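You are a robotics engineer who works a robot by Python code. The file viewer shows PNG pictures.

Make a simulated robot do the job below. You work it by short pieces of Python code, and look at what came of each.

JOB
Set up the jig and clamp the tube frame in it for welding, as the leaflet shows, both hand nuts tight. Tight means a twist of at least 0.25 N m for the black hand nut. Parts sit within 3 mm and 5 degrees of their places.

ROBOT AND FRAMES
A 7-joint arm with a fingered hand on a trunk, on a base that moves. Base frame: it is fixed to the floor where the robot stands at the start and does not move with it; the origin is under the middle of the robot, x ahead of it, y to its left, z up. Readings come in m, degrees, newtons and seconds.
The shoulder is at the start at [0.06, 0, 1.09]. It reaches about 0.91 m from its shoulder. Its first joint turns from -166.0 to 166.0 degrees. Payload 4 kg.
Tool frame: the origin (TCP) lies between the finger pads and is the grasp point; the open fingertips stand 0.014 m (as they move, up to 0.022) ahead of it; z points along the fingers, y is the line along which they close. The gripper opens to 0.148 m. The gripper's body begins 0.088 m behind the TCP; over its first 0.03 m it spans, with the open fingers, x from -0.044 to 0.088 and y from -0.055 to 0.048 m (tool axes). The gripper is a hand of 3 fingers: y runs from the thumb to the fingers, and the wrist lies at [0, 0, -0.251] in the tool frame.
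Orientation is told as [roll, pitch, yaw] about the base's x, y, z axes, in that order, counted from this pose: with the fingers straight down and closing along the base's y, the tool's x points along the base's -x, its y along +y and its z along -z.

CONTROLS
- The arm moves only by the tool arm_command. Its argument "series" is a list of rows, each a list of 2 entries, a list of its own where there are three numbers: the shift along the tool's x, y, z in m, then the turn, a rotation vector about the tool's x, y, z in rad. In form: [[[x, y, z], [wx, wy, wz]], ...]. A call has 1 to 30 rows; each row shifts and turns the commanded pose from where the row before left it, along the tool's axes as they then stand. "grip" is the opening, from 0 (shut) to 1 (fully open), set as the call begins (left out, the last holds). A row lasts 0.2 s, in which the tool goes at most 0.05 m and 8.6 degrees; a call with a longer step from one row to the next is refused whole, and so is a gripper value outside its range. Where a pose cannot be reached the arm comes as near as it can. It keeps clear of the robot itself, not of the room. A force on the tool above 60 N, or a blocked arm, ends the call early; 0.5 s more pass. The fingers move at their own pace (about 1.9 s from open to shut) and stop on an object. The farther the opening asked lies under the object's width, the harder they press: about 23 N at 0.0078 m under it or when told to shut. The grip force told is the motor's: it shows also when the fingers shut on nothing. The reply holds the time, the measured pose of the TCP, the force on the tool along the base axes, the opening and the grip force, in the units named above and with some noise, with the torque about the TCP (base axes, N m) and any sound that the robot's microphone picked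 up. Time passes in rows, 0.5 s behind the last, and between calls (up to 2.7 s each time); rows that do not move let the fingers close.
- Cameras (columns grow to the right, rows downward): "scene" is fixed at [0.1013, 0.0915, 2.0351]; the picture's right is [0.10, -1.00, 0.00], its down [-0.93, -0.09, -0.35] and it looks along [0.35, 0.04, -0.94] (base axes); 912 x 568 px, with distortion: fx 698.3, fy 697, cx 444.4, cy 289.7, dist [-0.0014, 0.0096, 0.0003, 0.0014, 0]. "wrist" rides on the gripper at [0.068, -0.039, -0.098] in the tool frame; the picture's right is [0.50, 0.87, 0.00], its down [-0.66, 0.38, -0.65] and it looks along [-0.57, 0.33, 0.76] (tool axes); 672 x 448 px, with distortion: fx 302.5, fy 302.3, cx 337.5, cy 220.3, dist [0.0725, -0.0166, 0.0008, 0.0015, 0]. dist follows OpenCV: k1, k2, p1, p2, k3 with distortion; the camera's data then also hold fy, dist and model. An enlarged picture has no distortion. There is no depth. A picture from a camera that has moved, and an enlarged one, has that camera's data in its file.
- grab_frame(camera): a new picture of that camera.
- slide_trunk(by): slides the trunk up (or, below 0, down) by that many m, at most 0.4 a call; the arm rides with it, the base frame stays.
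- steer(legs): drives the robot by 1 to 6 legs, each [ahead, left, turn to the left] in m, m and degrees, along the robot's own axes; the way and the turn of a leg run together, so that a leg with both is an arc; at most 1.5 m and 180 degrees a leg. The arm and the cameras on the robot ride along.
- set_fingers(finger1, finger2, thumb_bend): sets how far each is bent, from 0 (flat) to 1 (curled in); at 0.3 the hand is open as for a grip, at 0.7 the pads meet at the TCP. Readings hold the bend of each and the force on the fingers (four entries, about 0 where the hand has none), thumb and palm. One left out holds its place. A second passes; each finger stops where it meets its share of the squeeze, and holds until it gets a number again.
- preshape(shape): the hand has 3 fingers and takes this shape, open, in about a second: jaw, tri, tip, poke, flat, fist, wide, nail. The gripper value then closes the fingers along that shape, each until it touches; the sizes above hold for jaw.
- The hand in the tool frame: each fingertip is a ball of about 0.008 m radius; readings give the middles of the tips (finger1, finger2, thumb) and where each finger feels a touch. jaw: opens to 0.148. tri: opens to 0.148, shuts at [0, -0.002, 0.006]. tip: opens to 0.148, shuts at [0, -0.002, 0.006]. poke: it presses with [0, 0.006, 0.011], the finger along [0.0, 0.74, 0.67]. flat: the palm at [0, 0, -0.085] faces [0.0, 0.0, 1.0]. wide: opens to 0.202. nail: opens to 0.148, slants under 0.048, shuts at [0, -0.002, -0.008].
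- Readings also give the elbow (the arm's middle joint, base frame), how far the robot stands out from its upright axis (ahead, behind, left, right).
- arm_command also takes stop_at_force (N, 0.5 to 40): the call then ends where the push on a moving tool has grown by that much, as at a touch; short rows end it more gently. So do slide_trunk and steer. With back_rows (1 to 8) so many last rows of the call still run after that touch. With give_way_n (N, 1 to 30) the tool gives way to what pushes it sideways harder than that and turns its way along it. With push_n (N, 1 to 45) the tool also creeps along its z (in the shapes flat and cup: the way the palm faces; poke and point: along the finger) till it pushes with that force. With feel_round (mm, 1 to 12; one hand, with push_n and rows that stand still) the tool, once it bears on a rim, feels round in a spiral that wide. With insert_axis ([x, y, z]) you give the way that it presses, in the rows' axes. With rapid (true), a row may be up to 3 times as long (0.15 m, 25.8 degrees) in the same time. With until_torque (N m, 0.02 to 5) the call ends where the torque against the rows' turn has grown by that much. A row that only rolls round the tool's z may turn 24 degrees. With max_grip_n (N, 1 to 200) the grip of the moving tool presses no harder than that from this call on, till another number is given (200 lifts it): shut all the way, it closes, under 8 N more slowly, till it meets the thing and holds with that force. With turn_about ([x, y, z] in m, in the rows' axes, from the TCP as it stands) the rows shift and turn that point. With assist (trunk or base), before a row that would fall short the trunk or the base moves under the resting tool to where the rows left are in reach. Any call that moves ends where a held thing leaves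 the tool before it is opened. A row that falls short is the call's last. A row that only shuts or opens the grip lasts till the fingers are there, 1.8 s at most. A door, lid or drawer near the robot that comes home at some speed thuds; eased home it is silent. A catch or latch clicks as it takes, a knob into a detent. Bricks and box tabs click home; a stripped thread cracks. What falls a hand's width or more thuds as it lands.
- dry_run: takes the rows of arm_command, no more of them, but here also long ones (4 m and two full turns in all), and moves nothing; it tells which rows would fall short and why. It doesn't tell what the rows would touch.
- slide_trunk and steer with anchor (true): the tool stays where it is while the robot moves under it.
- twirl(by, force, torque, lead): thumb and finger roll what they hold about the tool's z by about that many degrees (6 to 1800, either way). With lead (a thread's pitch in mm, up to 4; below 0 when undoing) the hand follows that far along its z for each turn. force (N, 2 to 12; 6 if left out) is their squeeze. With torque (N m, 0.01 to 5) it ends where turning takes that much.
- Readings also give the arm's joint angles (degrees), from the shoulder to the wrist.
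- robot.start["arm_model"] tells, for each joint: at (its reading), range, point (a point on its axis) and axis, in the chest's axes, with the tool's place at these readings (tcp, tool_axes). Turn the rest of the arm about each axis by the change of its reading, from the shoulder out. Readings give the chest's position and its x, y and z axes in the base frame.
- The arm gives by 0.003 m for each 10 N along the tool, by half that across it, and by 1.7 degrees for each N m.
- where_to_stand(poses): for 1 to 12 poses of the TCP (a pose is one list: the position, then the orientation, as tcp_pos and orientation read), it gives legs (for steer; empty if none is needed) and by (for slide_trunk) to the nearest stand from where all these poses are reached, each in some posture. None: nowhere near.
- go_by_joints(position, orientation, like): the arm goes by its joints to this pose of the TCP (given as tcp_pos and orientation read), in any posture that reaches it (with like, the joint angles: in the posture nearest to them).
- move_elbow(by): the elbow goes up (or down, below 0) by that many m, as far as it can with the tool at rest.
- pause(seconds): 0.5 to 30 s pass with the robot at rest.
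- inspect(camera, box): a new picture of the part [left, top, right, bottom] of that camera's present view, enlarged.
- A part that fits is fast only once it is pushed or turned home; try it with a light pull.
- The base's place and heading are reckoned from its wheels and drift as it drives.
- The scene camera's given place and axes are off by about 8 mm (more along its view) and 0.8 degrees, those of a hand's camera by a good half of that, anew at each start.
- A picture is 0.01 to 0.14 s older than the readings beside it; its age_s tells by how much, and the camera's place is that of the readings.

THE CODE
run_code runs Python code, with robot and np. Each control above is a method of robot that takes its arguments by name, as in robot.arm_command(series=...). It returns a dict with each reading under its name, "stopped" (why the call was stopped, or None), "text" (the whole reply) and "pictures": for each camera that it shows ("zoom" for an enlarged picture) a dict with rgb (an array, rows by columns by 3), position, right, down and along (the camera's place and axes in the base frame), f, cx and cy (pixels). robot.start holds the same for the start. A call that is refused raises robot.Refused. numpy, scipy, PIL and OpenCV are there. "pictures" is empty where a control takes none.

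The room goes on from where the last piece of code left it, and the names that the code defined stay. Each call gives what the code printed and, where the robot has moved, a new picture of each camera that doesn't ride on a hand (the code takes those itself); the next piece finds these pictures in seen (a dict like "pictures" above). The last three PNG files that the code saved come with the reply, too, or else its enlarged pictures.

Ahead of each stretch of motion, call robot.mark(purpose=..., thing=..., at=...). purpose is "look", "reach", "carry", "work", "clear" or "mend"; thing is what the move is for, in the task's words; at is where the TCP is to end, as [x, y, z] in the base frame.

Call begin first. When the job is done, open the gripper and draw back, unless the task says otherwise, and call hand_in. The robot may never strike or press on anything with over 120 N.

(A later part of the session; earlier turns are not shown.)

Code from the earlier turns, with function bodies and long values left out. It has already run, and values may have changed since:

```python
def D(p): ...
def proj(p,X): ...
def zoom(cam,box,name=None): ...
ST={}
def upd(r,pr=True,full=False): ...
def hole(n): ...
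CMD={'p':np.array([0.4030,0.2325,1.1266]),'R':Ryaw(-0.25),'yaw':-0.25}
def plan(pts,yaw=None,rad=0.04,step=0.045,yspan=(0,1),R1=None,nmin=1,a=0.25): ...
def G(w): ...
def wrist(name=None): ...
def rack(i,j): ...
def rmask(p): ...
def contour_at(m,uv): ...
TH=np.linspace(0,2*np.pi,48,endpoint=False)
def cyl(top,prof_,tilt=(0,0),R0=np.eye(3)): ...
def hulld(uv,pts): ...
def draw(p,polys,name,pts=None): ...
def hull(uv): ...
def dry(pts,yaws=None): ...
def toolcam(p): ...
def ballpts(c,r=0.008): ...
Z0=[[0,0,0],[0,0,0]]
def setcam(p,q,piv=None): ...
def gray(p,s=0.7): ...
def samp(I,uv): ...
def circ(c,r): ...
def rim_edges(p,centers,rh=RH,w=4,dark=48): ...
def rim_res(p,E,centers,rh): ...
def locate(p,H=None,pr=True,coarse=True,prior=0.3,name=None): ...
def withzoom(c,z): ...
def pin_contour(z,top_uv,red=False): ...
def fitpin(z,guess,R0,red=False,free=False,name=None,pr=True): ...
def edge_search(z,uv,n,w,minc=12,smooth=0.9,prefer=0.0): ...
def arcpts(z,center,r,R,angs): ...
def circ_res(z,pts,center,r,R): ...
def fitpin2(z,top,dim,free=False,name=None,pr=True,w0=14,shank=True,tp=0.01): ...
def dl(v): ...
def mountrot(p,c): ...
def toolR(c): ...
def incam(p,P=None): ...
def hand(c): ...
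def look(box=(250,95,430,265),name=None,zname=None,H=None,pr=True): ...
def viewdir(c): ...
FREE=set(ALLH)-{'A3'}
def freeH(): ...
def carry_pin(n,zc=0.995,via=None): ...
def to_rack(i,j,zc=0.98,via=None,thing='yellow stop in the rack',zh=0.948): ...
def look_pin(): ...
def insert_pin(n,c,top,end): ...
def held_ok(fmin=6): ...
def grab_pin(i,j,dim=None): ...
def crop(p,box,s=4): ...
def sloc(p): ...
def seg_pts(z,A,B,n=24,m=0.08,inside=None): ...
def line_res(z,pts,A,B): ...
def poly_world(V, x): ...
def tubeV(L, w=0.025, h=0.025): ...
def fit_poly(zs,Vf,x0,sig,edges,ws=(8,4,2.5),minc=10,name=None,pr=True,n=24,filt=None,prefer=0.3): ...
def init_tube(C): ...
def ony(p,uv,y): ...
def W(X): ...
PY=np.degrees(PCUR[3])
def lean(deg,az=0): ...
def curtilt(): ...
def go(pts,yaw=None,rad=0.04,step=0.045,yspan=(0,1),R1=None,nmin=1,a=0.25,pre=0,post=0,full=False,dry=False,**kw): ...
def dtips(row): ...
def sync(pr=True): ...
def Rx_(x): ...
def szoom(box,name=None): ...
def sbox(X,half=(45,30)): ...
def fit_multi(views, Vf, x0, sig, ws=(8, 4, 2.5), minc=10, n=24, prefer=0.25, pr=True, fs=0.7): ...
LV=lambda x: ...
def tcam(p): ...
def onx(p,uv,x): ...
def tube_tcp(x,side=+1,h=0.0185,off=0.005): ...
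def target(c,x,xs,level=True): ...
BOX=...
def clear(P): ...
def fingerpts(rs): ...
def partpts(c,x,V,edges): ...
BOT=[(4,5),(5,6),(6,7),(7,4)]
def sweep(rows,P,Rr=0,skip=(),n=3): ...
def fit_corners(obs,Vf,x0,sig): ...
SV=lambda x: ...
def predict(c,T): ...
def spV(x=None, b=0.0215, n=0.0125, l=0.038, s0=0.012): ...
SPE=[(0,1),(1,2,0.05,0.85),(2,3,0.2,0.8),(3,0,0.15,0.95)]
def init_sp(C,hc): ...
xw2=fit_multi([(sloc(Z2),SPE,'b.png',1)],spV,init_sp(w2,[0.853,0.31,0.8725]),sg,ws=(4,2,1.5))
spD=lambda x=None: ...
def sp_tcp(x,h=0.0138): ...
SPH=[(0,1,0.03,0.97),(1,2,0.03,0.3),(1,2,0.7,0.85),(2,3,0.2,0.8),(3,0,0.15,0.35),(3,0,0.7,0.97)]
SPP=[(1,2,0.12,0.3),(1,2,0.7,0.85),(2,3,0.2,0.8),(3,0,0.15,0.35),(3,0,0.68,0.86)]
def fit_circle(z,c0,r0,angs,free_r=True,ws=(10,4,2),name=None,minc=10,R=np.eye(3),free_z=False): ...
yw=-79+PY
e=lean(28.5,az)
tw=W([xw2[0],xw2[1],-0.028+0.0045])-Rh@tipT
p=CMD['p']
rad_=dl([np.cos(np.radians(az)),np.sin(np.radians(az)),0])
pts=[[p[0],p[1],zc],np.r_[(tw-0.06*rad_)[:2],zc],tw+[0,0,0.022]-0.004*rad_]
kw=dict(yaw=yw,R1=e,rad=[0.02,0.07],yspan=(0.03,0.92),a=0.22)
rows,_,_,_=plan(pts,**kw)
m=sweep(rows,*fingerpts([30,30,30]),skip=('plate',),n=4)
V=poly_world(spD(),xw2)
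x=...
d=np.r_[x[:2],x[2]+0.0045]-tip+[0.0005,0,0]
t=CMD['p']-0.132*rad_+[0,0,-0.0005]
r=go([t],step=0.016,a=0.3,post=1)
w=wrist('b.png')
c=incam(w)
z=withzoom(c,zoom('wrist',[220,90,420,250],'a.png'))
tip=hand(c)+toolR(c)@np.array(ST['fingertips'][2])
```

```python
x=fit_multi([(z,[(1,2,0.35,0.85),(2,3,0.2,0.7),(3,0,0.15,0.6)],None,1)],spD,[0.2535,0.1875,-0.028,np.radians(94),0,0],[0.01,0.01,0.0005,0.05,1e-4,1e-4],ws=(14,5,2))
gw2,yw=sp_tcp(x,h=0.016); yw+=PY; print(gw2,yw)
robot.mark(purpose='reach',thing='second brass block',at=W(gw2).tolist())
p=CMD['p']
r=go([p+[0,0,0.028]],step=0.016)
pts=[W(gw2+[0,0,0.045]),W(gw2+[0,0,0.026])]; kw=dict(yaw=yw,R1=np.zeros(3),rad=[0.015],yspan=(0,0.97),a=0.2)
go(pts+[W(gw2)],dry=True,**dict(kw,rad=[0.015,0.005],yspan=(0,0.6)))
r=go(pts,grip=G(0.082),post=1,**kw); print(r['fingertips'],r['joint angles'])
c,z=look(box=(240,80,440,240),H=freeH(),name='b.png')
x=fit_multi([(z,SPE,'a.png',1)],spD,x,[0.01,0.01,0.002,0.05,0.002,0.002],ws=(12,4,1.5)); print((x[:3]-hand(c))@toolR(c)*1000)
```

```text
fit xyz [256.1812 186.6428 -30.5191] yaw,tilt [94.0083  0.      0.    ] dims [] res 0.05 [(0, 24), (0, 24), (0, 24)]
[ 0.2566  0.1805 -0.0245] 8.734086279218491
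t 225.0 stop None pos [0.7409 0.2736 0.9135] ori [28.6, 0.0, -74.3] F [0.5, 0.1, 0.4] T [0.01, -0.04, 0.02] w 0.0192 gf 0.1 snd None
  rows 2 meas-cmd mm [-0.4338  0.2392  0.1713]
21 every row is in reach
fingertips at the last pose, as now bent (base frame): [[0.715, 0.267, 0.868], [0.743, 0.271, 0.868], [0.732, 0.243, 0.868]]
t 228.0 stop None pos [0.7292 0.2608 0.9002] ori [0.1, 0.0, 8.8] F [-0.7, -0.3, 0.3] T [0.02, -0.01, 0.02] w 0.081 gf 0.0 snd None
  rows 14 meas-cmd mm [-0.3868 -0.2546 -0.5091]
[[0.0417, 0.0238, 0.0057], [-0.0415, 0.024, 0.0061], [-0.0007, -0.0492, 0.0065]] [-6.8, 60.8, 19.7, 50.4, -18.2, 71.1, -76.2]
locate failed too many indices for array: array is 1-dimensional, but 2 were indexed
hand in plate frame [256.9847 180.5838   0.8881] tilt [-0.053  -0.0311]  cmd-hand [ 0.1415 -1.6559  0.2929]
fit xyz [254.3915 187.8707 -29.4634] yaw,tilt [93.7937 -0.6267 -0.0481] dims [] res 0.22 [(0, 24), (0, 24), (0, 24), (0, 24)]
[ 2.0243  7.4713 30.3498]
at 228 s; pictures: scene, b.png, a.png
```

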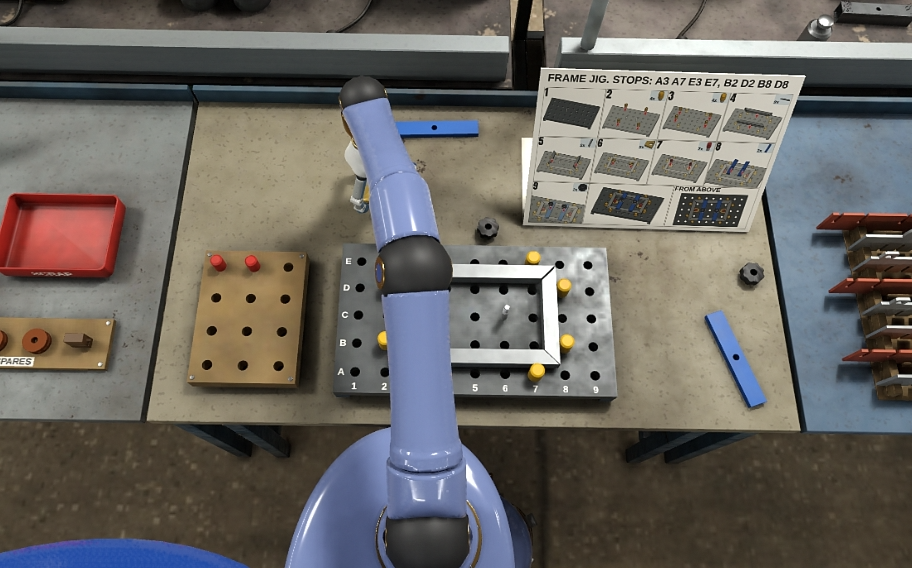

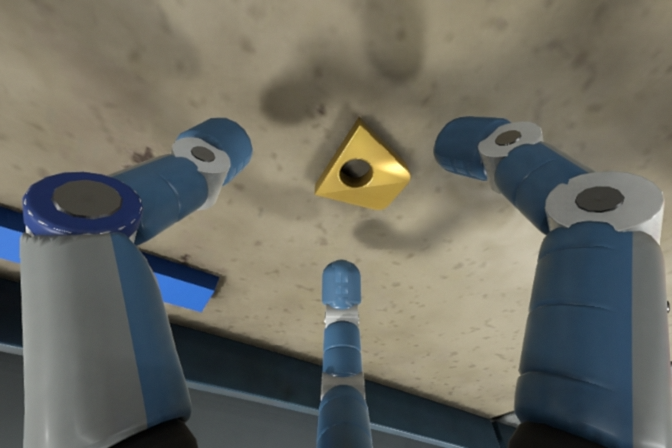

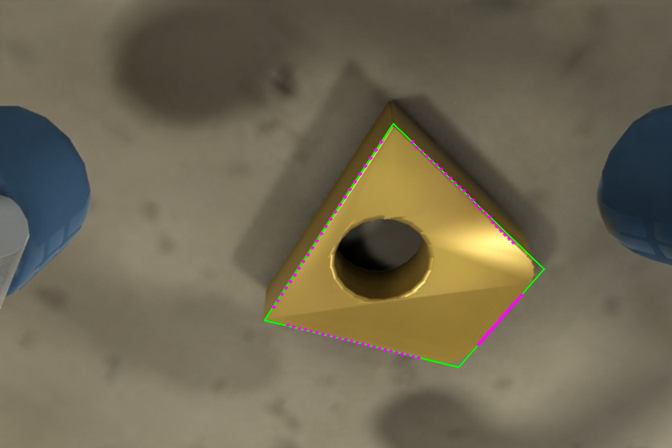

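```python
r=upd(robot.set_fingers(finger1=0.56,finger2=0.56)); print(r['fingertips'],r['bend'])
rel=(x[:3]-hand(c))@toolR(c); d=toolR(c)@(rel-[0,0.0058,0.0060]); print(d*1000)
t=CMD['p']+dl(d)
robot.mark(purpose='reach',thing='second brass block',at=t.tolist())
r=go([t+[0,0,0.014],t],yaw=CMD['yaw']+np.degrees(x[3])-np.degrees(np.arctan2(toolR(c)[1,1],toolR(c)[0,1])),rad=0.006,step=0.004,a=0.15,stop_at_force=2,max_grip_n=14,post=1)
if r['stopped']: sync()
print(r['fingertips'],r['finger forces'],r.get('touch'))
w=wrist('b.png'); c=incam(w); z=withzoom(c,zoom('wrist',[240,110,440,270]))
x=fit_multi([(z,SPH,'a.png',1)],spD,x,[0.01,0.01,0.002,0.05,0.002,0.002],ws=(8,3,1.5)); print((x[:3]-hand(c))@toolR(c)*1000)
```

```text
t 228.8 stop None pos [0.7293 0.2609 0.9002] ori [0.1, -0.1, 8.7] F [-0.2, 0.2, -0.2] T [0.01, 0.01, 0.0] w 0.0575 gf 0.1 snd None
[[0.0308, 0.0172, 0.0062], [-0.0299, 0.0168, 0.0054], [-0.0007, -0.0492, 0.0065]] [0.56, 0.56, 0.48]
[ -2.1636   1.5056 -24.3487]
t 230.8 stop None pos [0.7279 0.2624 0.8755] ori [0.1, -0.1, 8.2] F [0.0, -0.6, -0.3] T [-0.03, 0.0, -0.04] w 0.0575 gf 0.0 snd None
  rows 9 meas-cmd mm [ 0.5934  0.0232 -0.8604]
[[0.0308, 0.0172, 0.0062], [-0.0299, 0.0168, 0.0054], [-0.0007, -0.0492, 0.0065]] [0.1, 0.1, 0.0, 0.0, 0.1, 0.1] None
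fit xyz [255.2338 186.8394 -31.4432] yaw,tilt [93.7136 -0.639  -0.8269] dims [] res 0.14 [(0, 24), (0, 24), (0, 24), (0, 24), (0, 24), (0, 24)]
[0.036  6.4376 6.6205]
at 231 s; pictures: scene, b.png, a.png
```

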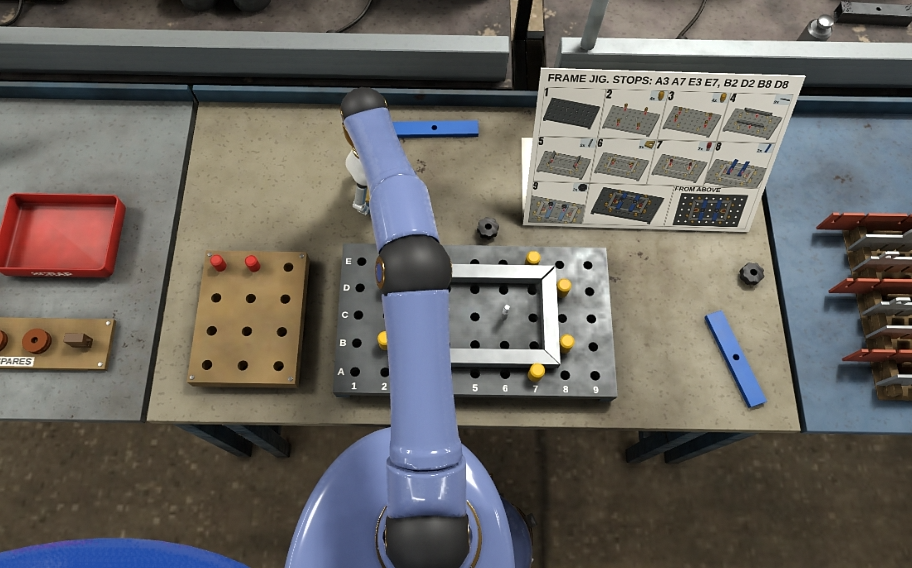

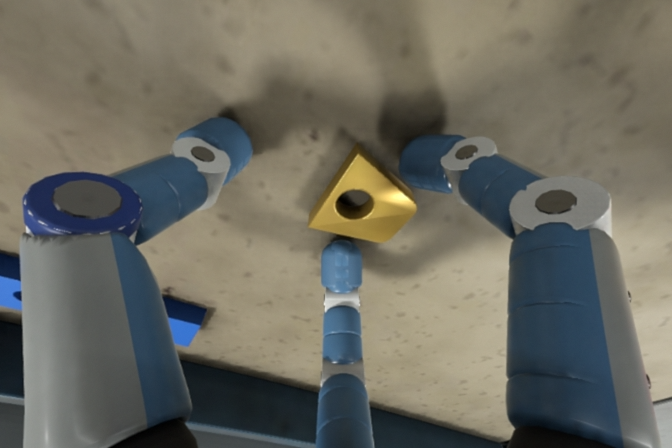

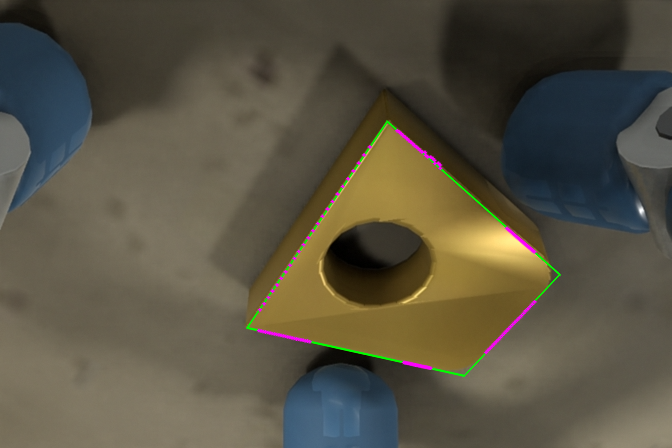

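```python
r=upd(robot.set_fingers(finger1=0.645,finger2=0.645)); print(r['fingertips'],r['finger forces'],r.get('touch'),r['bend'])
w=wrist('b.png'); c=incam(w); z=withzoom(c,zoom('wrist',[240,110,440,270]))
x=fit_multi([(z,SPH,'a.png',1)],spD,x,[0.01,0.01,0.002,0.05,0.02,0.02],ws=(10,4,1.5)); print((x[:3]-hand(c))@toolR(c)*1000)
if min(r['finger forces'][:2])>1.5:
    robot.mark(purpose='carry',thing='brass block to hole C7',at=W([0,-0.104,0.017]).tolist())
    r=go([CMD['p']+[0,0,0.024]],pre=1,step=0.007,a=0.4); print(r['fingertips'],r['finger forces'],r.get('touch'),r['bend'])
    T_in=(toolR(c).T@(x[:3]-hand(c)),toolR(c).T@Rx_(x))
    w=wrist('b.png'); c=incam(w); z=withzoom(c,zoom('wrist',[240,110,440,270]))
    x=fit_multi([(z,SPH,'a.png',1)],spD,predict(c,T_in),[0.01,0.01,0.005,0.05,0.1,0.1],ws=(12,4,1.5)); print((x[:3]-hand(c))@toolR(c)*1000)
```

```text
t 231.9 stop None pos [0.7272 0.2623 0.8792] ori [0.2, -0.1, 8.2] F [-0.2, 2.1, 4.4] T [0.05, 0.13, -0.01] w 0.052 gf 5.1 snd None
[[0.0252, 0.0121, 0.0089], [-0.0221, 0.0106, 0.0081], [-0.0007, -0.0492, 0.0065]] [7.2, 3.1, 0.1, 0.0, 0.0, 0.1] [[0.0226, 0.0128, 0.0139], [-0.0168, 0.0105, 0.008], None] [0.58, 0.6, 0.48]
fit xyz [254.0385 183.7508 -30.6877] yaw,tilt [91.2563 -0.795  -0.8816] dims [] res 0.14 [(0, 24), (0, 24), (0, 24), (0, 24), (0, 21), (0, 24)]
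[0.7844 3.9382 8.7825]
t 233.8 stop None pos [0.7275 0.2621 0.9   ] ori [0.1, -0.1, 8.2] F [0.9, 0.3, -0.5] T [0.01, -0.01, -0.01] w 0.05 gf 2.5 snd None
  rows 7 meas-cmd mm [ 0.1934 -0.2768 -0.3604]
[[0.0243, 0.0109, 0.0104], [-0.0211, 0.0121, 0.0081], [-0.0007, -0.0492, 0.0065]] [2.8, 2.7, 0.0, 0.0, 0.0, 0.1] [[0.0188, 0.0102, 0.0107], [-0.0145, 0.0094, 0.0091], None] [0.58, 0.6, 0.48]
fit xyz [254.8225 183.2785  -9.2686] yaw,tilt [95.6696 -3.2147 -1.8901] dims [] res 0.21 [(0, 24), (0, 24), (0, 24), (0, 24), (0, 20), (0, 24)]
[ 1.0045  2.726  10.3282]
at 234 s; pictures: scene, b.png, a.png
```

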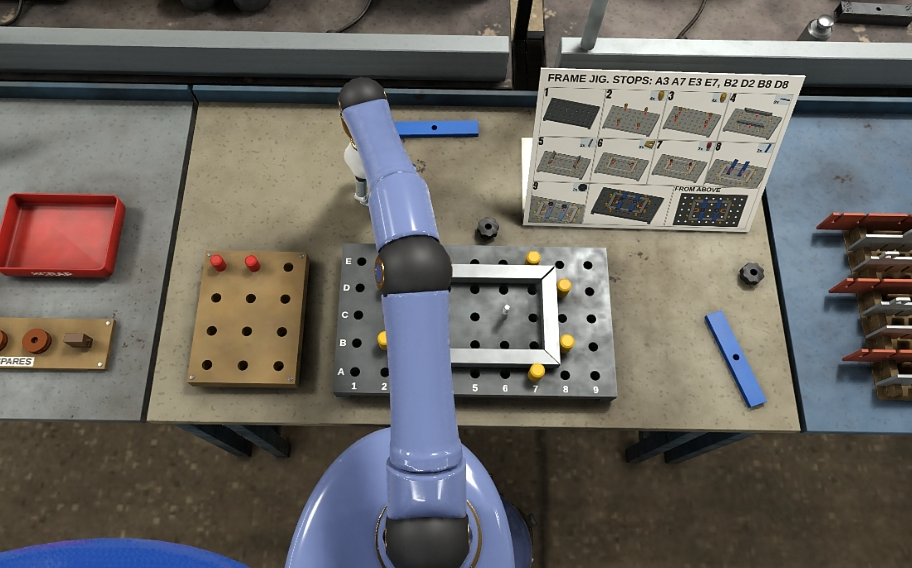

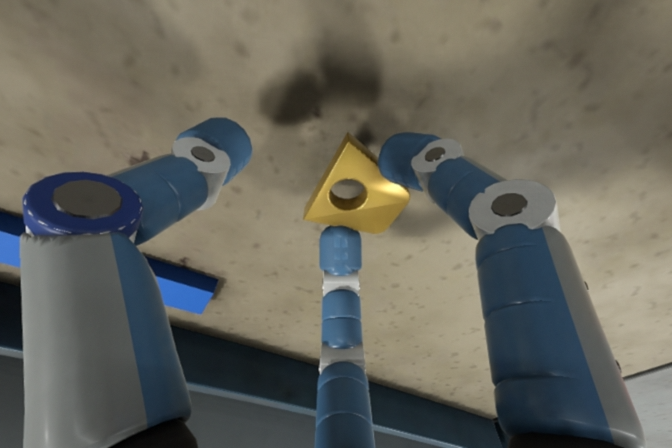

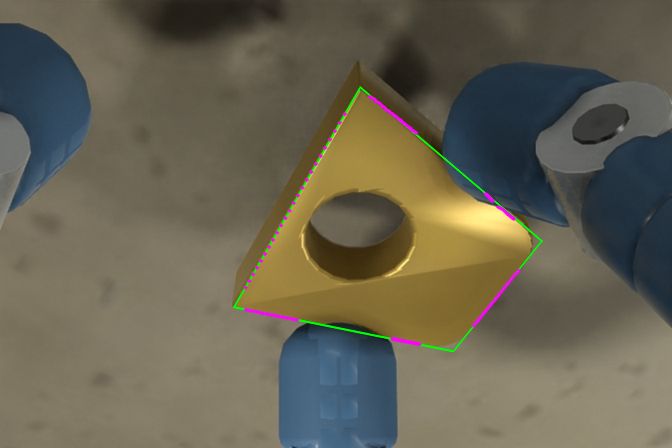

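```python
T_in=(toolR(c).T@(x[:3]-hand(c)),toolR(c).T@Rx_(x))
t,y,e=target(c,x,[0,-0.098,0.041,np.pi/2],level=False); print(t,y,np.degrees(e))
p=CMD['p']; zc=0.962
pts=[[p[0]-0.01,p[1]-0.015,zc],W([0.07,-0.085,0.063]),np.r_[t[:2],zc],t]; kw=dict(yaw=y,R1=e,rad=[0.04,0.06,0.012],yspan=(0.1,0.8),step=0.038,a=0.3)
rows,_,_,_=plan(pts,**kw); print(len(rows)); m=sweep(rows,partpts(c,x,spD(),BOT)); m2=sweep(rows,*fingerpts([26.5,24.5,49]))
assert min(m,m2)>0.004
r=go(pts,**kw); print(r['fingertips'],r['finger forces'])
c,z=look(box=(240,110,440,270),H=freeH(),name='b.png')
x=fit_multi([(z,SPH,'a.png',1)],spD,predict(c,T_in),[0.01,0.01,0.005,0.05,0.1,0.1],ws=(8,4,1.5)); print((x[:3]-hand(c))@toolR(c)*1000)
```

```text
[ 0.4963 -0.0391  0.9506] 2.6649783892007406 [-0. -0.  0.]
16
clearance [('tubeR', (0.0064, 15)), ('cyl9', (0.0127, 13)), ('cyl3', (0.014, 11))]
clearance [('tubeR', (0.0134, 15)), ('cyl3', (0.0155, 10)), ('cyl7', (0.0157, 12))]
t 237.4 stop None pos [ 0.4964 -0.0402  0.951 ] ori [-0.1, 0.0, 2.8] F [0.5, -0.4, -1.0] T [0.02, 0.0, 0.02] w 0.0497 gf 2.1 snd None
  rows 16 meas-cmd mm [ 0.1352 -1.1362  0.371 ]
[[0.0243, 0.0109, 0.0104], [-0.0211, 0.0121, 0.0081], [-0.0007, -0.0492, 0.0065]] [2.6, 2.5, 0.0, 0.0, 0.1, 0.1]
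locate: holes 13 dq mm [-1.5977  2.0264 -1.6015] deg [-0.0437 -0.0746 -0.0175] rh 8.05 res 0.076
hand in plate frame [  -0.6284 -100.4152   50.2319] tilt [-0.0404 -0.1359]  cmd-hand [ 0.4061 -0.5066  0.869 ]
fit xyz [ -1.3561 -98.2672  39.388 ] yaw,tilt [90.4851 -2.0935 -3.6346] dims [] res 0.17 [(0, 24), (0, 24), (0, 24), (0, 24), (0, 21), (0, 24)]
[ 0.7954  2.1473 10.8393]
at 237 s; pictures: scene, b.png, a.png
```

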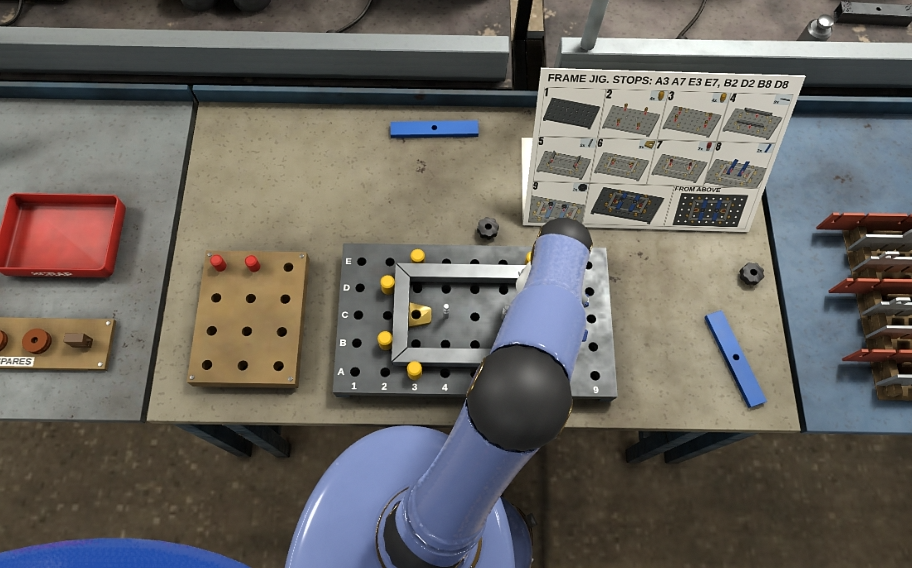

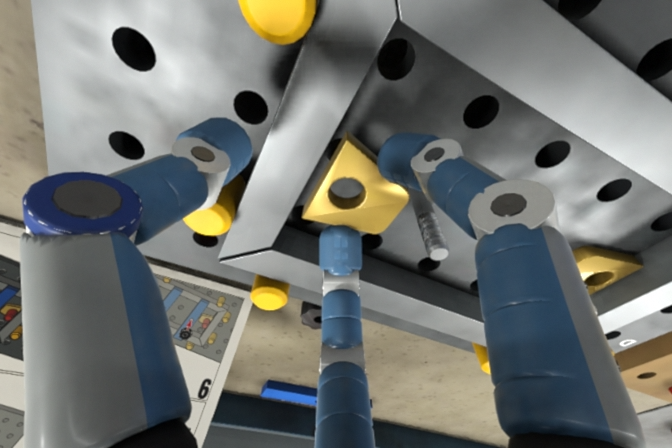

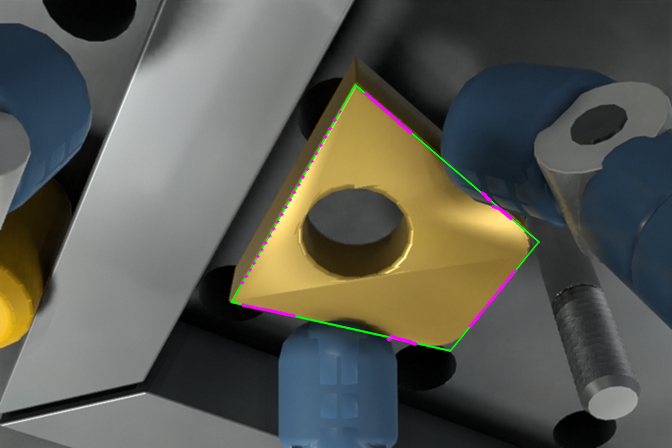

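```python
T_in=(toolR(c).T@(x[:3]-hand(c)),toolR(c).T@Rx_(x))
t1,y,e=target(c,x,[0,-0.0993,0.0135,np.pi/2],level=False)
t2=t1+dl([0,-0.0009,-0.005])
robot.mark(purpose='carry',thing='brass block onto hole C7',at=t2.tolist())
r=go([t1+[0,0,0.018],t1,t2],yaw=y,R1=e,rad=[0.004,0.002],step=0.005,a=0.1,stop_at_force=3); print(r['fingertips'],r['finger forces'])
if r['stopped']: sync()
c,z=look(box=(240,110,440,270),H=freeH(),name='b.png')
x0=predict(c,T_in); print(x0); x0[2]=0.010; x0[4:]=0
x=fit_multi([(z,SPP[:4],'c.png',1)],spD,x0,[0.01,0.01,1e-6,0.05,1e-6,1e-6],ws=(8,3,1.5))
q=fit_circle(z,np.r_[x[:2],0.010],0.0083,np.radians(np.linspace(-50,220,50)),name='a.png',ws=(5,2))
```

```text
t 239.3 stop None pos [ 0.4978 -0.0407  0.9209] ori [-0.2, 0.0, 2.2] F [-0.3, 1.1, 0.3] T [0.01, 0.03, -0.03] w 0.0496 gf 2.4 snd None
  rows 7 meas-cmd mm [0.0421 0.1859 1.159 ]
[[0.0243, 0.0109, 0.0104], [-0.0211, 0.0121, 0.0081], [-0.0007, -0.0492, 0.0065]] [2.7, 2.5, 0.0, 0.1, 0.1, 0.0]
locate: holes 7 dq mm [-1.0831  0.5238  0.0616] deg [-0.0916  0.038   0.0746] rh 8.09 res 0.081
hand in plate frame [   0.4851 -101.5321   19.7016] tilt [-0.2022 -0.1332]  cmd-hand [ 0.6975 -1.3073  0.5112]
[-0.0003 -0.0994  0.0089  1.572  -0.0338 -0.0635]
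fit xyz [ -0.428  -99.5378  10.    ] yaw,tilt [89.6878 -0.     -0.    ] dims [] res 0.11 [(0, 24), (0, 24), (0, 24), (0, 21)]
circle [ -0.546  -99.6521  10.       8.3392] res 0.11 48
at 239 s; pictures: scene, b.png, c.png, a.png
```

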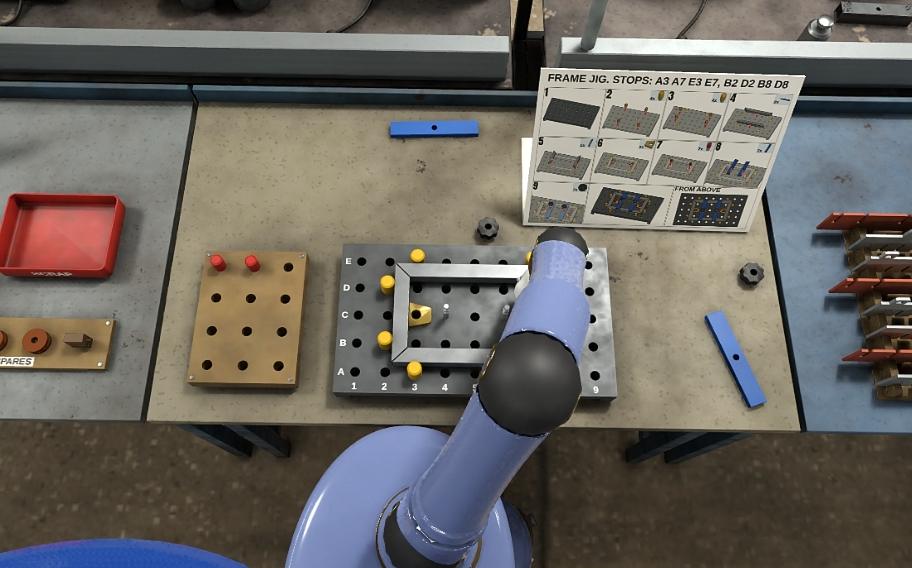

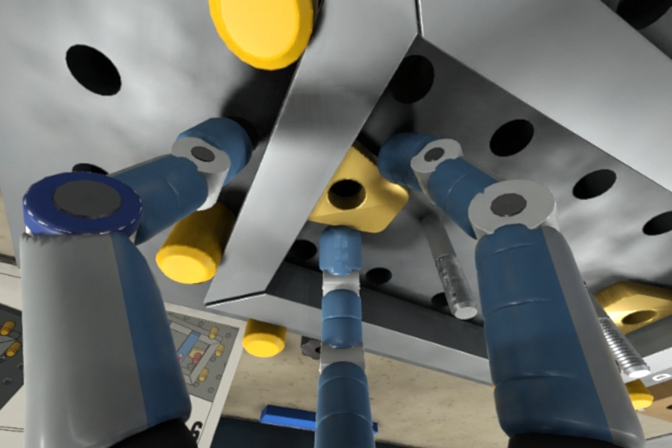

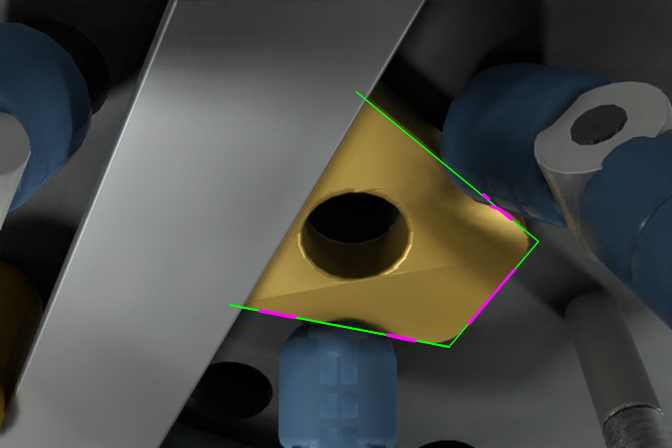

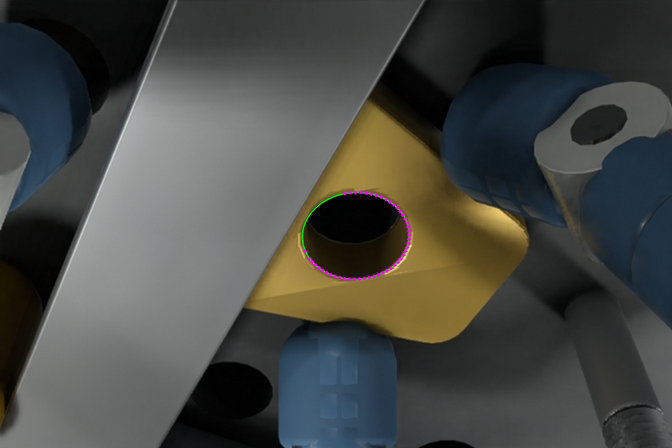

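```python
r=go([CMD['p']+dl([0.0005,-0.0008,0])],nmin=2)
robot.mark(purpose='clear',thing='brass block on C7',at=CMD['p'].tolist())
r=upd(robot.set_fingers(finger1=0.53,finger2=0.54)); print(r['fingertips'],r['finger forces'])
c,z=look(box=(240,110,440,270),H=freeH())
q=fit_circle(z,np.r_[0,-0.1,0.010],0.0083,np.radians(np.linspace(-50,220,50)),name='c.png',ws=(8,3))
assert np.linalg.norm(q[:2]-[0,-0.1])<0.0015 and max(r['finger forces'][:2])<1.5
BOX['spR']=(-0.022,0.022,-0.112,-0.074,0.010)
p=CMD['p']; r=go([[p[0],p[1],0.953]],step=0.02)
OFF=np.array([0.0006,-0.0015,0.0002])
t=W(np.r_[rack(2,4)[:2]-[0,0.001],0.019+0.028]); zc=0.984
pts=[[p[0],p[1],zc],np.r_[t[:2],zc],t]; kw=dict(yaw=PY,R1=np.zeros(3),rad=[0.02,0.035])
rows,_,_,_=plan(pts,**kw); m=sweep(rows,*fingerpts([36,36,45]),skip=('plate','cyl11'),n=4)
robot.mark(purpose='reach',thing='red pin in the rack',at=(t-[0,0,0.027]).tolist())
assert m>0.004
r=go(pts,grip=G(0.038),max_grip_n=200,post=1,**kw); print(r['fingertips'])
RD=dict(r=0.010,H=0.027,rs=0.0079,L=0.055)
w=wrist(); c=incam(w); z=withzoom(c,zoom('wrist',[250,95,430,265])); print(hand(c))
top,_=fitpin2(z,np.r_[rack(2,4)[:2],0.0185],RD,free=True,shank=False,tp=0.002,name='a.png',w0=18)
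zs=szoom([365,240,585,390],'b.png')
```

```text
t 239.9 stop None pos [ 0.4985 -0.0415  0.9193] ori [-0.1, 0.0, 2.2] F [0.6, 1.4, 0.5] T [0.03, -0.02, -0.04] w 0.0496 gf 2.4 snd None
  rows 2 meas-cmd mm [ 0.1779  0.142  -0.441 ]
t 241.1 stop None pos [ 0.4985 -0.0416  0.9192] ori [-0.2, 0.0, 2.2] F [-0.2, 0.4, 0.0] T [-0.02, 0.01, -0.01] w 0.0623 gf 0.0 snd None
[[0.0346, 0.0199, 0.0055], [-0.031, 0.0195, 0.0054], [-0.0007, -0.0492, 0.0065]] [0.0, 0.0, 0.1, 0.0, 0.0, 0.0]
locate: holes 7 dq mm [-0.3617  2.3823 -0.9994] deg [-0.0552  0.0085  0.0528] rh 8.03 res 0.119
hand in plate frame [   0.6325 -102.4346   19.2787] tilt [-0.1673 -0.1416]  cmd-hand [ 1.0404 -1.1761  0.9341]
circle [  -0.5219 -100.4857   10.        8.2981] res 0.26 50
t 241.9 stop None pos [ 0.4977 -0.0412  0.951 ] ori [-0.2, -0.1, 2.2] F [0.8, 0.8, 0.6] T [-0.01, 0.0, 0.02] w 0.0619 gf 0.0 snd None
  rows 2 meas-cmd mm [-0.6221  0.442  -2.    ]
clearance [('cyl8', (0.0153, 5)), ('tubeR', (0.0169, 0)), ('cyl9', (0.0186, 4)), ('tubeE', (0.0294, 0))]
t 245.4 stop None pos [0.5454 0.4555 0.9467] ori [-0.1, -0.3, 4.5] F [0.0, -0.3, -0.3] T [0.0, -0.01, -0.02] w 0.0382 gf 0.1 snd None
  rows 17 meas-cmd mm [-0.7142  0.694  -0.0281]
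[[0.0232, 0.0129, 0.0058], [-0.024, 0.0136, 0.0059], [-0.0002, -0.0262, 0.0051]]
[0.0897 0.386  0.0458]
pin top [ 88.1879 386.0121  25.5333] end [ 88.1954 386.0014 -29.4667] tilt [-0.0111 -0.0078] dims [27.673 55.     7.9  ] res 0.14 [50, 26]
at 245 s; pictures: scene, c.png, a.png, b.png
```

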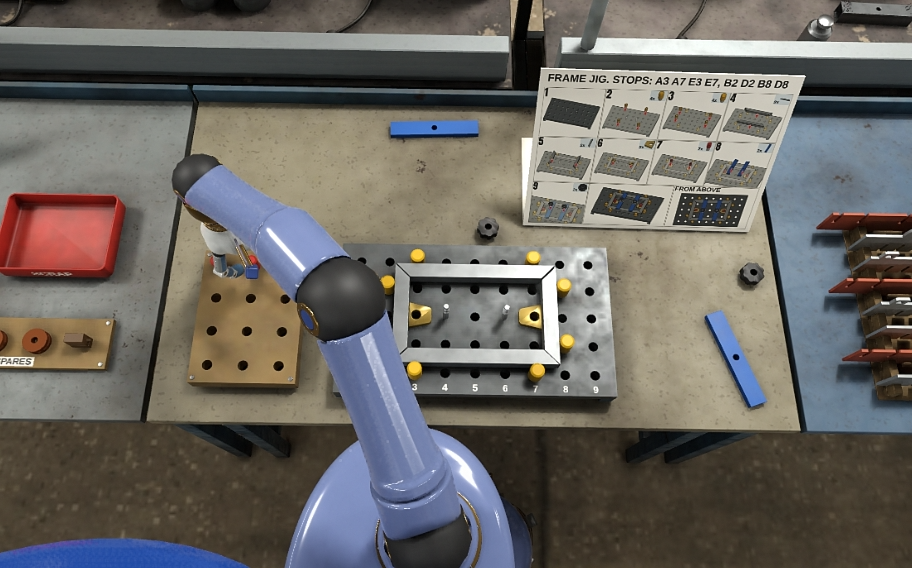

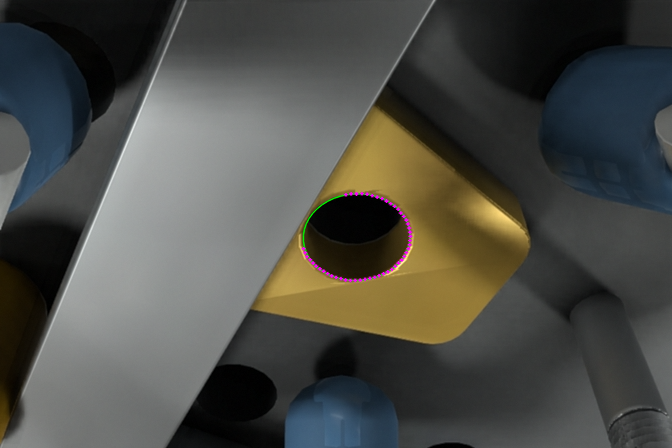

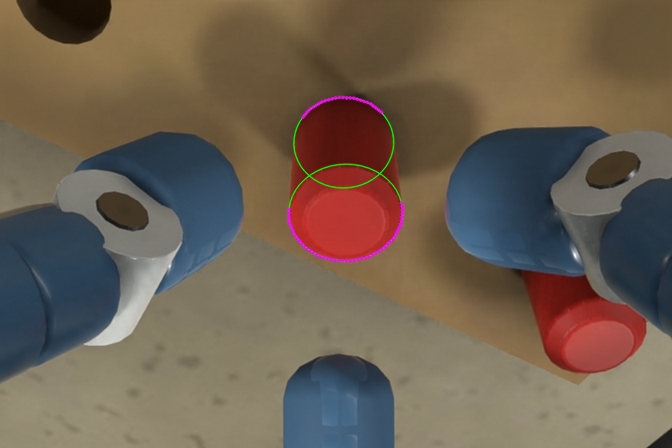

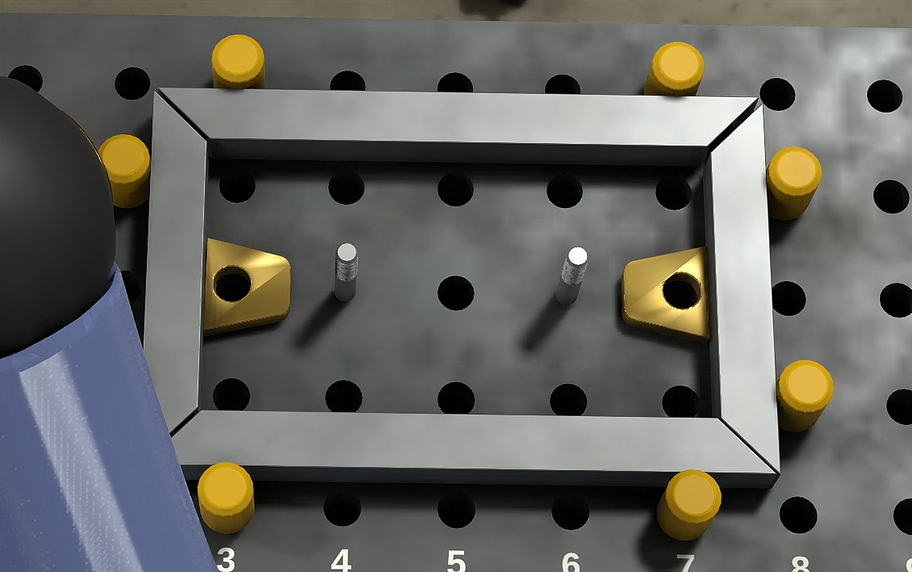

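```python
RD=dict(r=0.0105,H=0.029,rs=0.0079,L=0.057)
top,_=fitpin2(z,np.r_[rack(2,4)[:2],0.0195],RD,free=True,shank=False,tp=0.002,name='a.png',w0=18)
for n_,uv in (('C3',0.1),('C7',-0.1)):
    zz=szoom(sbox([0,uv,0.01],(30,20))); q=fit_circle(zz,np.r_[0,uv,0.010],0.0083,TH,ws=(8,3))
```

```text
pin top [ 91.4838 388.0553  19.5248] end [ 91.4915 388.0442 -37.4752] tilt [-0.0112 -0.0078] dims [28.9571 57.      7.9   ] res 0.14 [50, 26]
circle [ -0.4911 100.494   10.       8.6599] res 0.4 40
circle [  -0.4952 -100.6487   10.        8.6529] res 0.4 35
at 245 s; pictures: a.png
```

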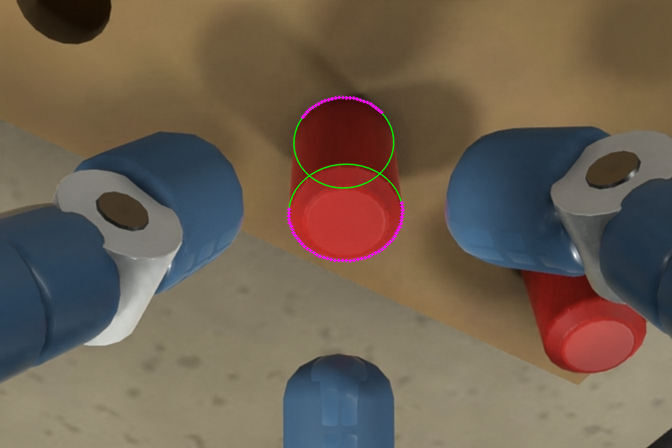

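```python
def grab_red(c,top):
    d=top-0.0004*viewdir(c)-hand(c); print('to pin',d*1000)
    assert np.linalg.norm(d[:2])<0.005 and abs(top[2]-0.0195)<0.003
    p=CMD['p']+dl([d[0],d[1],0]); zt=CMD['p'][2]+d[2]+0.0005
    r=go([[p[0],p[1],p[2]-0.012],[p[0],p[1],zt]],rad=0.008,step=0.012)
    r=upd(robot.arm_command(series=[Z0],grip=G(0.009))); print(r['fingertips'],r['finger forces'])
    assert held_ok()
grab_red(c,top)
w=wrist(); c=incam(w); z=withzoom(c,zoom('wrist',[250,95,430,265]))
top,_=fitpin2(z,top,RD,free=True,shank=False,tp=0.002,name='a.png',w0=14); print((top-hand(c))@toolR(c)*1000)
def carry_red(n,yaw,zc,zh=0.0785):
    t=W(hole(n)+[0,0,zh]); p=CMD['p']
    robot.mark(purpose='carry',thing='red pin to the brass block on '+n,at=(t-[0,0,0.042]).tolist())
    pts=[[p[0],p[1],zc],np.r_[t[:2],zc],t]; kw=dict(yaw=yaw,rad=[0.04,0.02],step=0.036,a=0.3,yspan=(0.15,0.95))
    rows,_,_,_=plan(pts,**kw)
    P=np.array([[0,0,zz] for zz in np.linspace(0,0.048,8)]); m=sweep(rows,P,0.008,skip=('rack','cyl10','cyl11'),n=4)
    assert m>0.004
    r=go(pts,post=1,**kw); assert not r['stopped']
carry_red('C3',PY,1.003)
FREE-= {'C3','C7'}
c,z=look(H=freeH(),name='c.png')
top,end=fitpin2(z,hand(c)+[0,0,0.0015],RD,free=True,tp=0.003,name='b.png')
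```

```text
to pin [  1.4178   1.8459 -26.2257]
t 246.5 stop None pos [0.5478 0.4572 0.9201] ori [-0.1, -0.4, 4.6] F [-1.1, -0.5, -0.3] T [0.04, 0.01, -0.01] w 0.0382 gf 0.0 snd None
  rows 3 meas-cmd mm [ 0.4248  0.4376 -0.9024]
t 247.6 stop None pos [0.5466 0.4567 0.9191] ori [-0.1, -0.3, 4.5] F [-0.1, 1.0, -0.1] T [-0.05, -0.01, -0.02] w 0.0213 gf 16.1 snd None
[[0.0144, 0.0085, 0.0055], [-0.0128, 0.0065, 0.0032], [0.0005, -0.015, 0.0037]] [13.3, 11.1, 0.0, 0.0, 12.3, 0.0]
pin top [ 92.5961 390.557   22.3662] end [ 92.6179 390.5218 -34.6338] tilt [-0.0354 -0.022 ] dims [29.0668 57.      7.9   ] res 0.15 [50, 12]
[-0.3958  1.3388 -2.3019]
clearance [('tubeL', (0.0061, 14)), ('spL', (0.0125, 14)), ('plate', (0.0225, 14)), ('cyl5', (0.0232, 10))]
t 250.9 stop None pos [0.4805 0.1597 0.9769] ori [0.1, 0.0, 4.6] F [0.1, 0.3, -1.1] T [0.01, 0.01, -0.02] w 0.0217 gf 23.0 snd None
  rows 16 meas-cmd mm [-0.0733 -0.0284 -1.3281]
locate: holes 9 dq mm [-0.7582  1.8149 -2.0176] deg [-0.045  -0.0471  0.0005] rh 8.02 res 0.095
hand in plate frame [ -0.1943 100.0433  77.4751] tilt [-0.083   0.0324]  cmd-hand [ 0.7972 -1.5271  1.2249]
pin top [ -0.4381 101.6441  80.4878] end [ -0.3314 100.7828  26.1345] tilt [-0.9078 -0.1124] dims [28.2774 54.3602  7.7759] res 0.16 [38, 26, 24]
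at 251 s; pictures: scene, a.png, c.png, b.png
```

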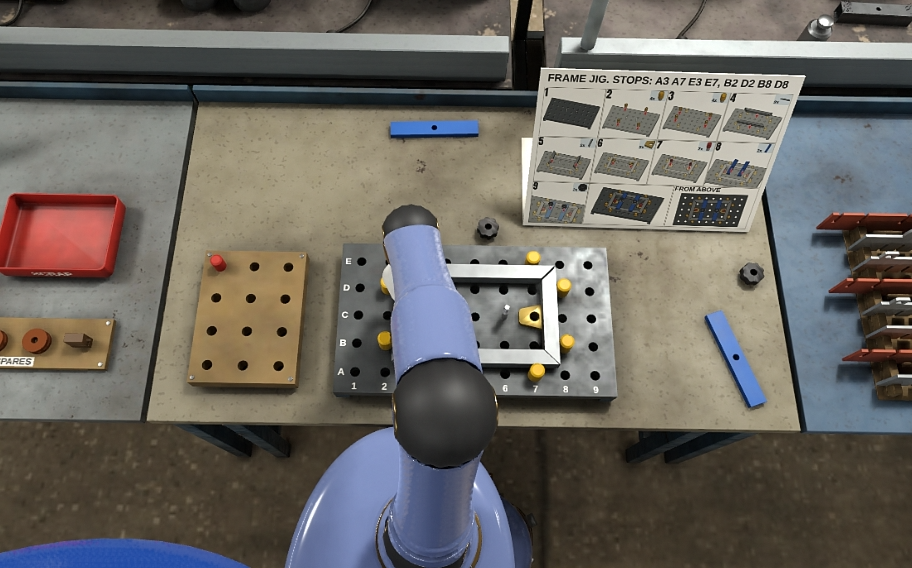

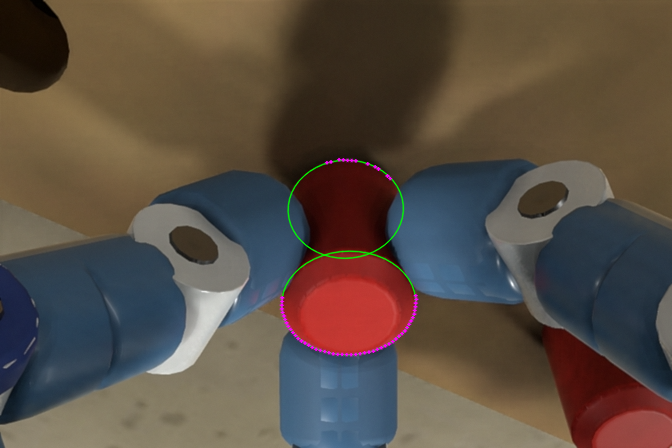

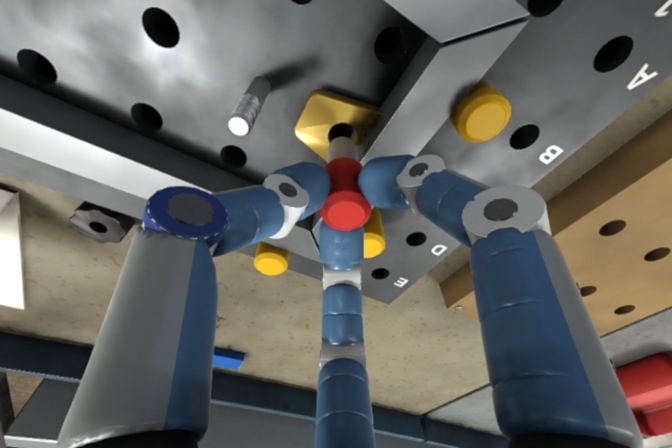

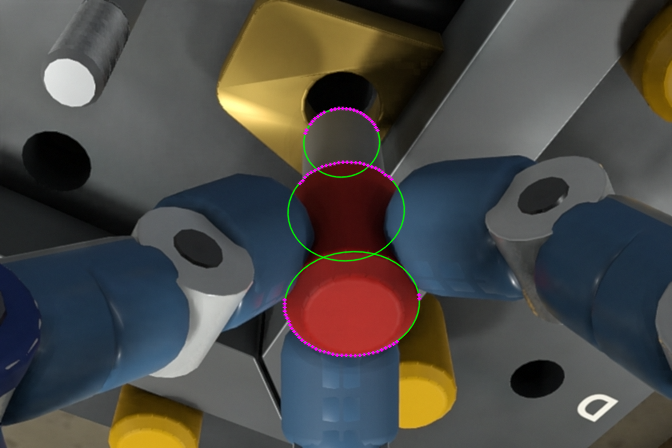

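```python
def insert_red(n,c,top,end,aim):
    d=np.r_[aim,0]-end; print('corr',d[:2]*1000)
    assert np.linalg.norm(d[:2])<0.004
    p=CMD['p']+dl([d[0],d[1],0]); dz=top[2]-0.0380
    robot.mark(purpose='carry',thing='red pin through the brass block into '+n,at=[p[0],p[1],p[2]-dz])
    z0=ST['tcp_pos'][2]
    r=go([p-[0,0,0.009],p-[0,0,dz+0.0038]],rad=0.005,step=0.005,a=0.1,stop_at_force=12,post=2)
    sunk=z0-r['tcp_pos'][2]; print('sunk',sunk,'of',dz,r.get('mean force'),r['finger forces'],r.get('touch'))
    if r['stopped']: sync()
    c,z=look(H=freeH(),name='c.png')
    top,_=fitpin2(z,hand(c)+[0,0,0.003],RD,free=True,shank=False,tp=0.003,name='b.png')
    return top
top=insert_red('C3',c,top,end+[0.0004,0.0002,0],[-0.00025,0.1003])
```

```text
corr [-0.3186 -0.6828]
t 253.7 stop None pos [0.4817 0.1605 0.9348] ori [0.1, -0.1, 4.6] F [0.7, -0.7, 9.5] T [-0.02, 0.06, 0.0] w 0.0219 gf 22.8 snd None
  rows 13 meas-cmd mm [1.3879 1.4783 2.8596]
sunk 0.042100000000000026 of 0.042487757326772256 [0.48, -0.46, 9.2] [23.3, 18.3, 0.0, 0.0, 20.3, 0.0] [[0.0094, 0.0059, 0.0039], [-0.0078, 0.0056, 0.0034], [0.0011, -0.0101, 0.0053]]
locate: holes 6 dq mm [-0.4581  1.1903 -1.9566] deg [-0.0121 -0.0309  0.099 ] rh 8.04 res 0.1
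hand in plate frame [ 0.4035 99.2764 34.5503] tilt [-0.0091  0.0688]  cmd-hand [-0.1229 -1.5189 -2.138 ]
pin top [  0.128  100.6729  38.3651] end [  0.1268 100.6739 -18.6349] tilt [0.001  0.0012] dims [29.  57.   7.9] res 0.15 [50, 0]
at 254 s; pictures: scene, c.png, b.png
```

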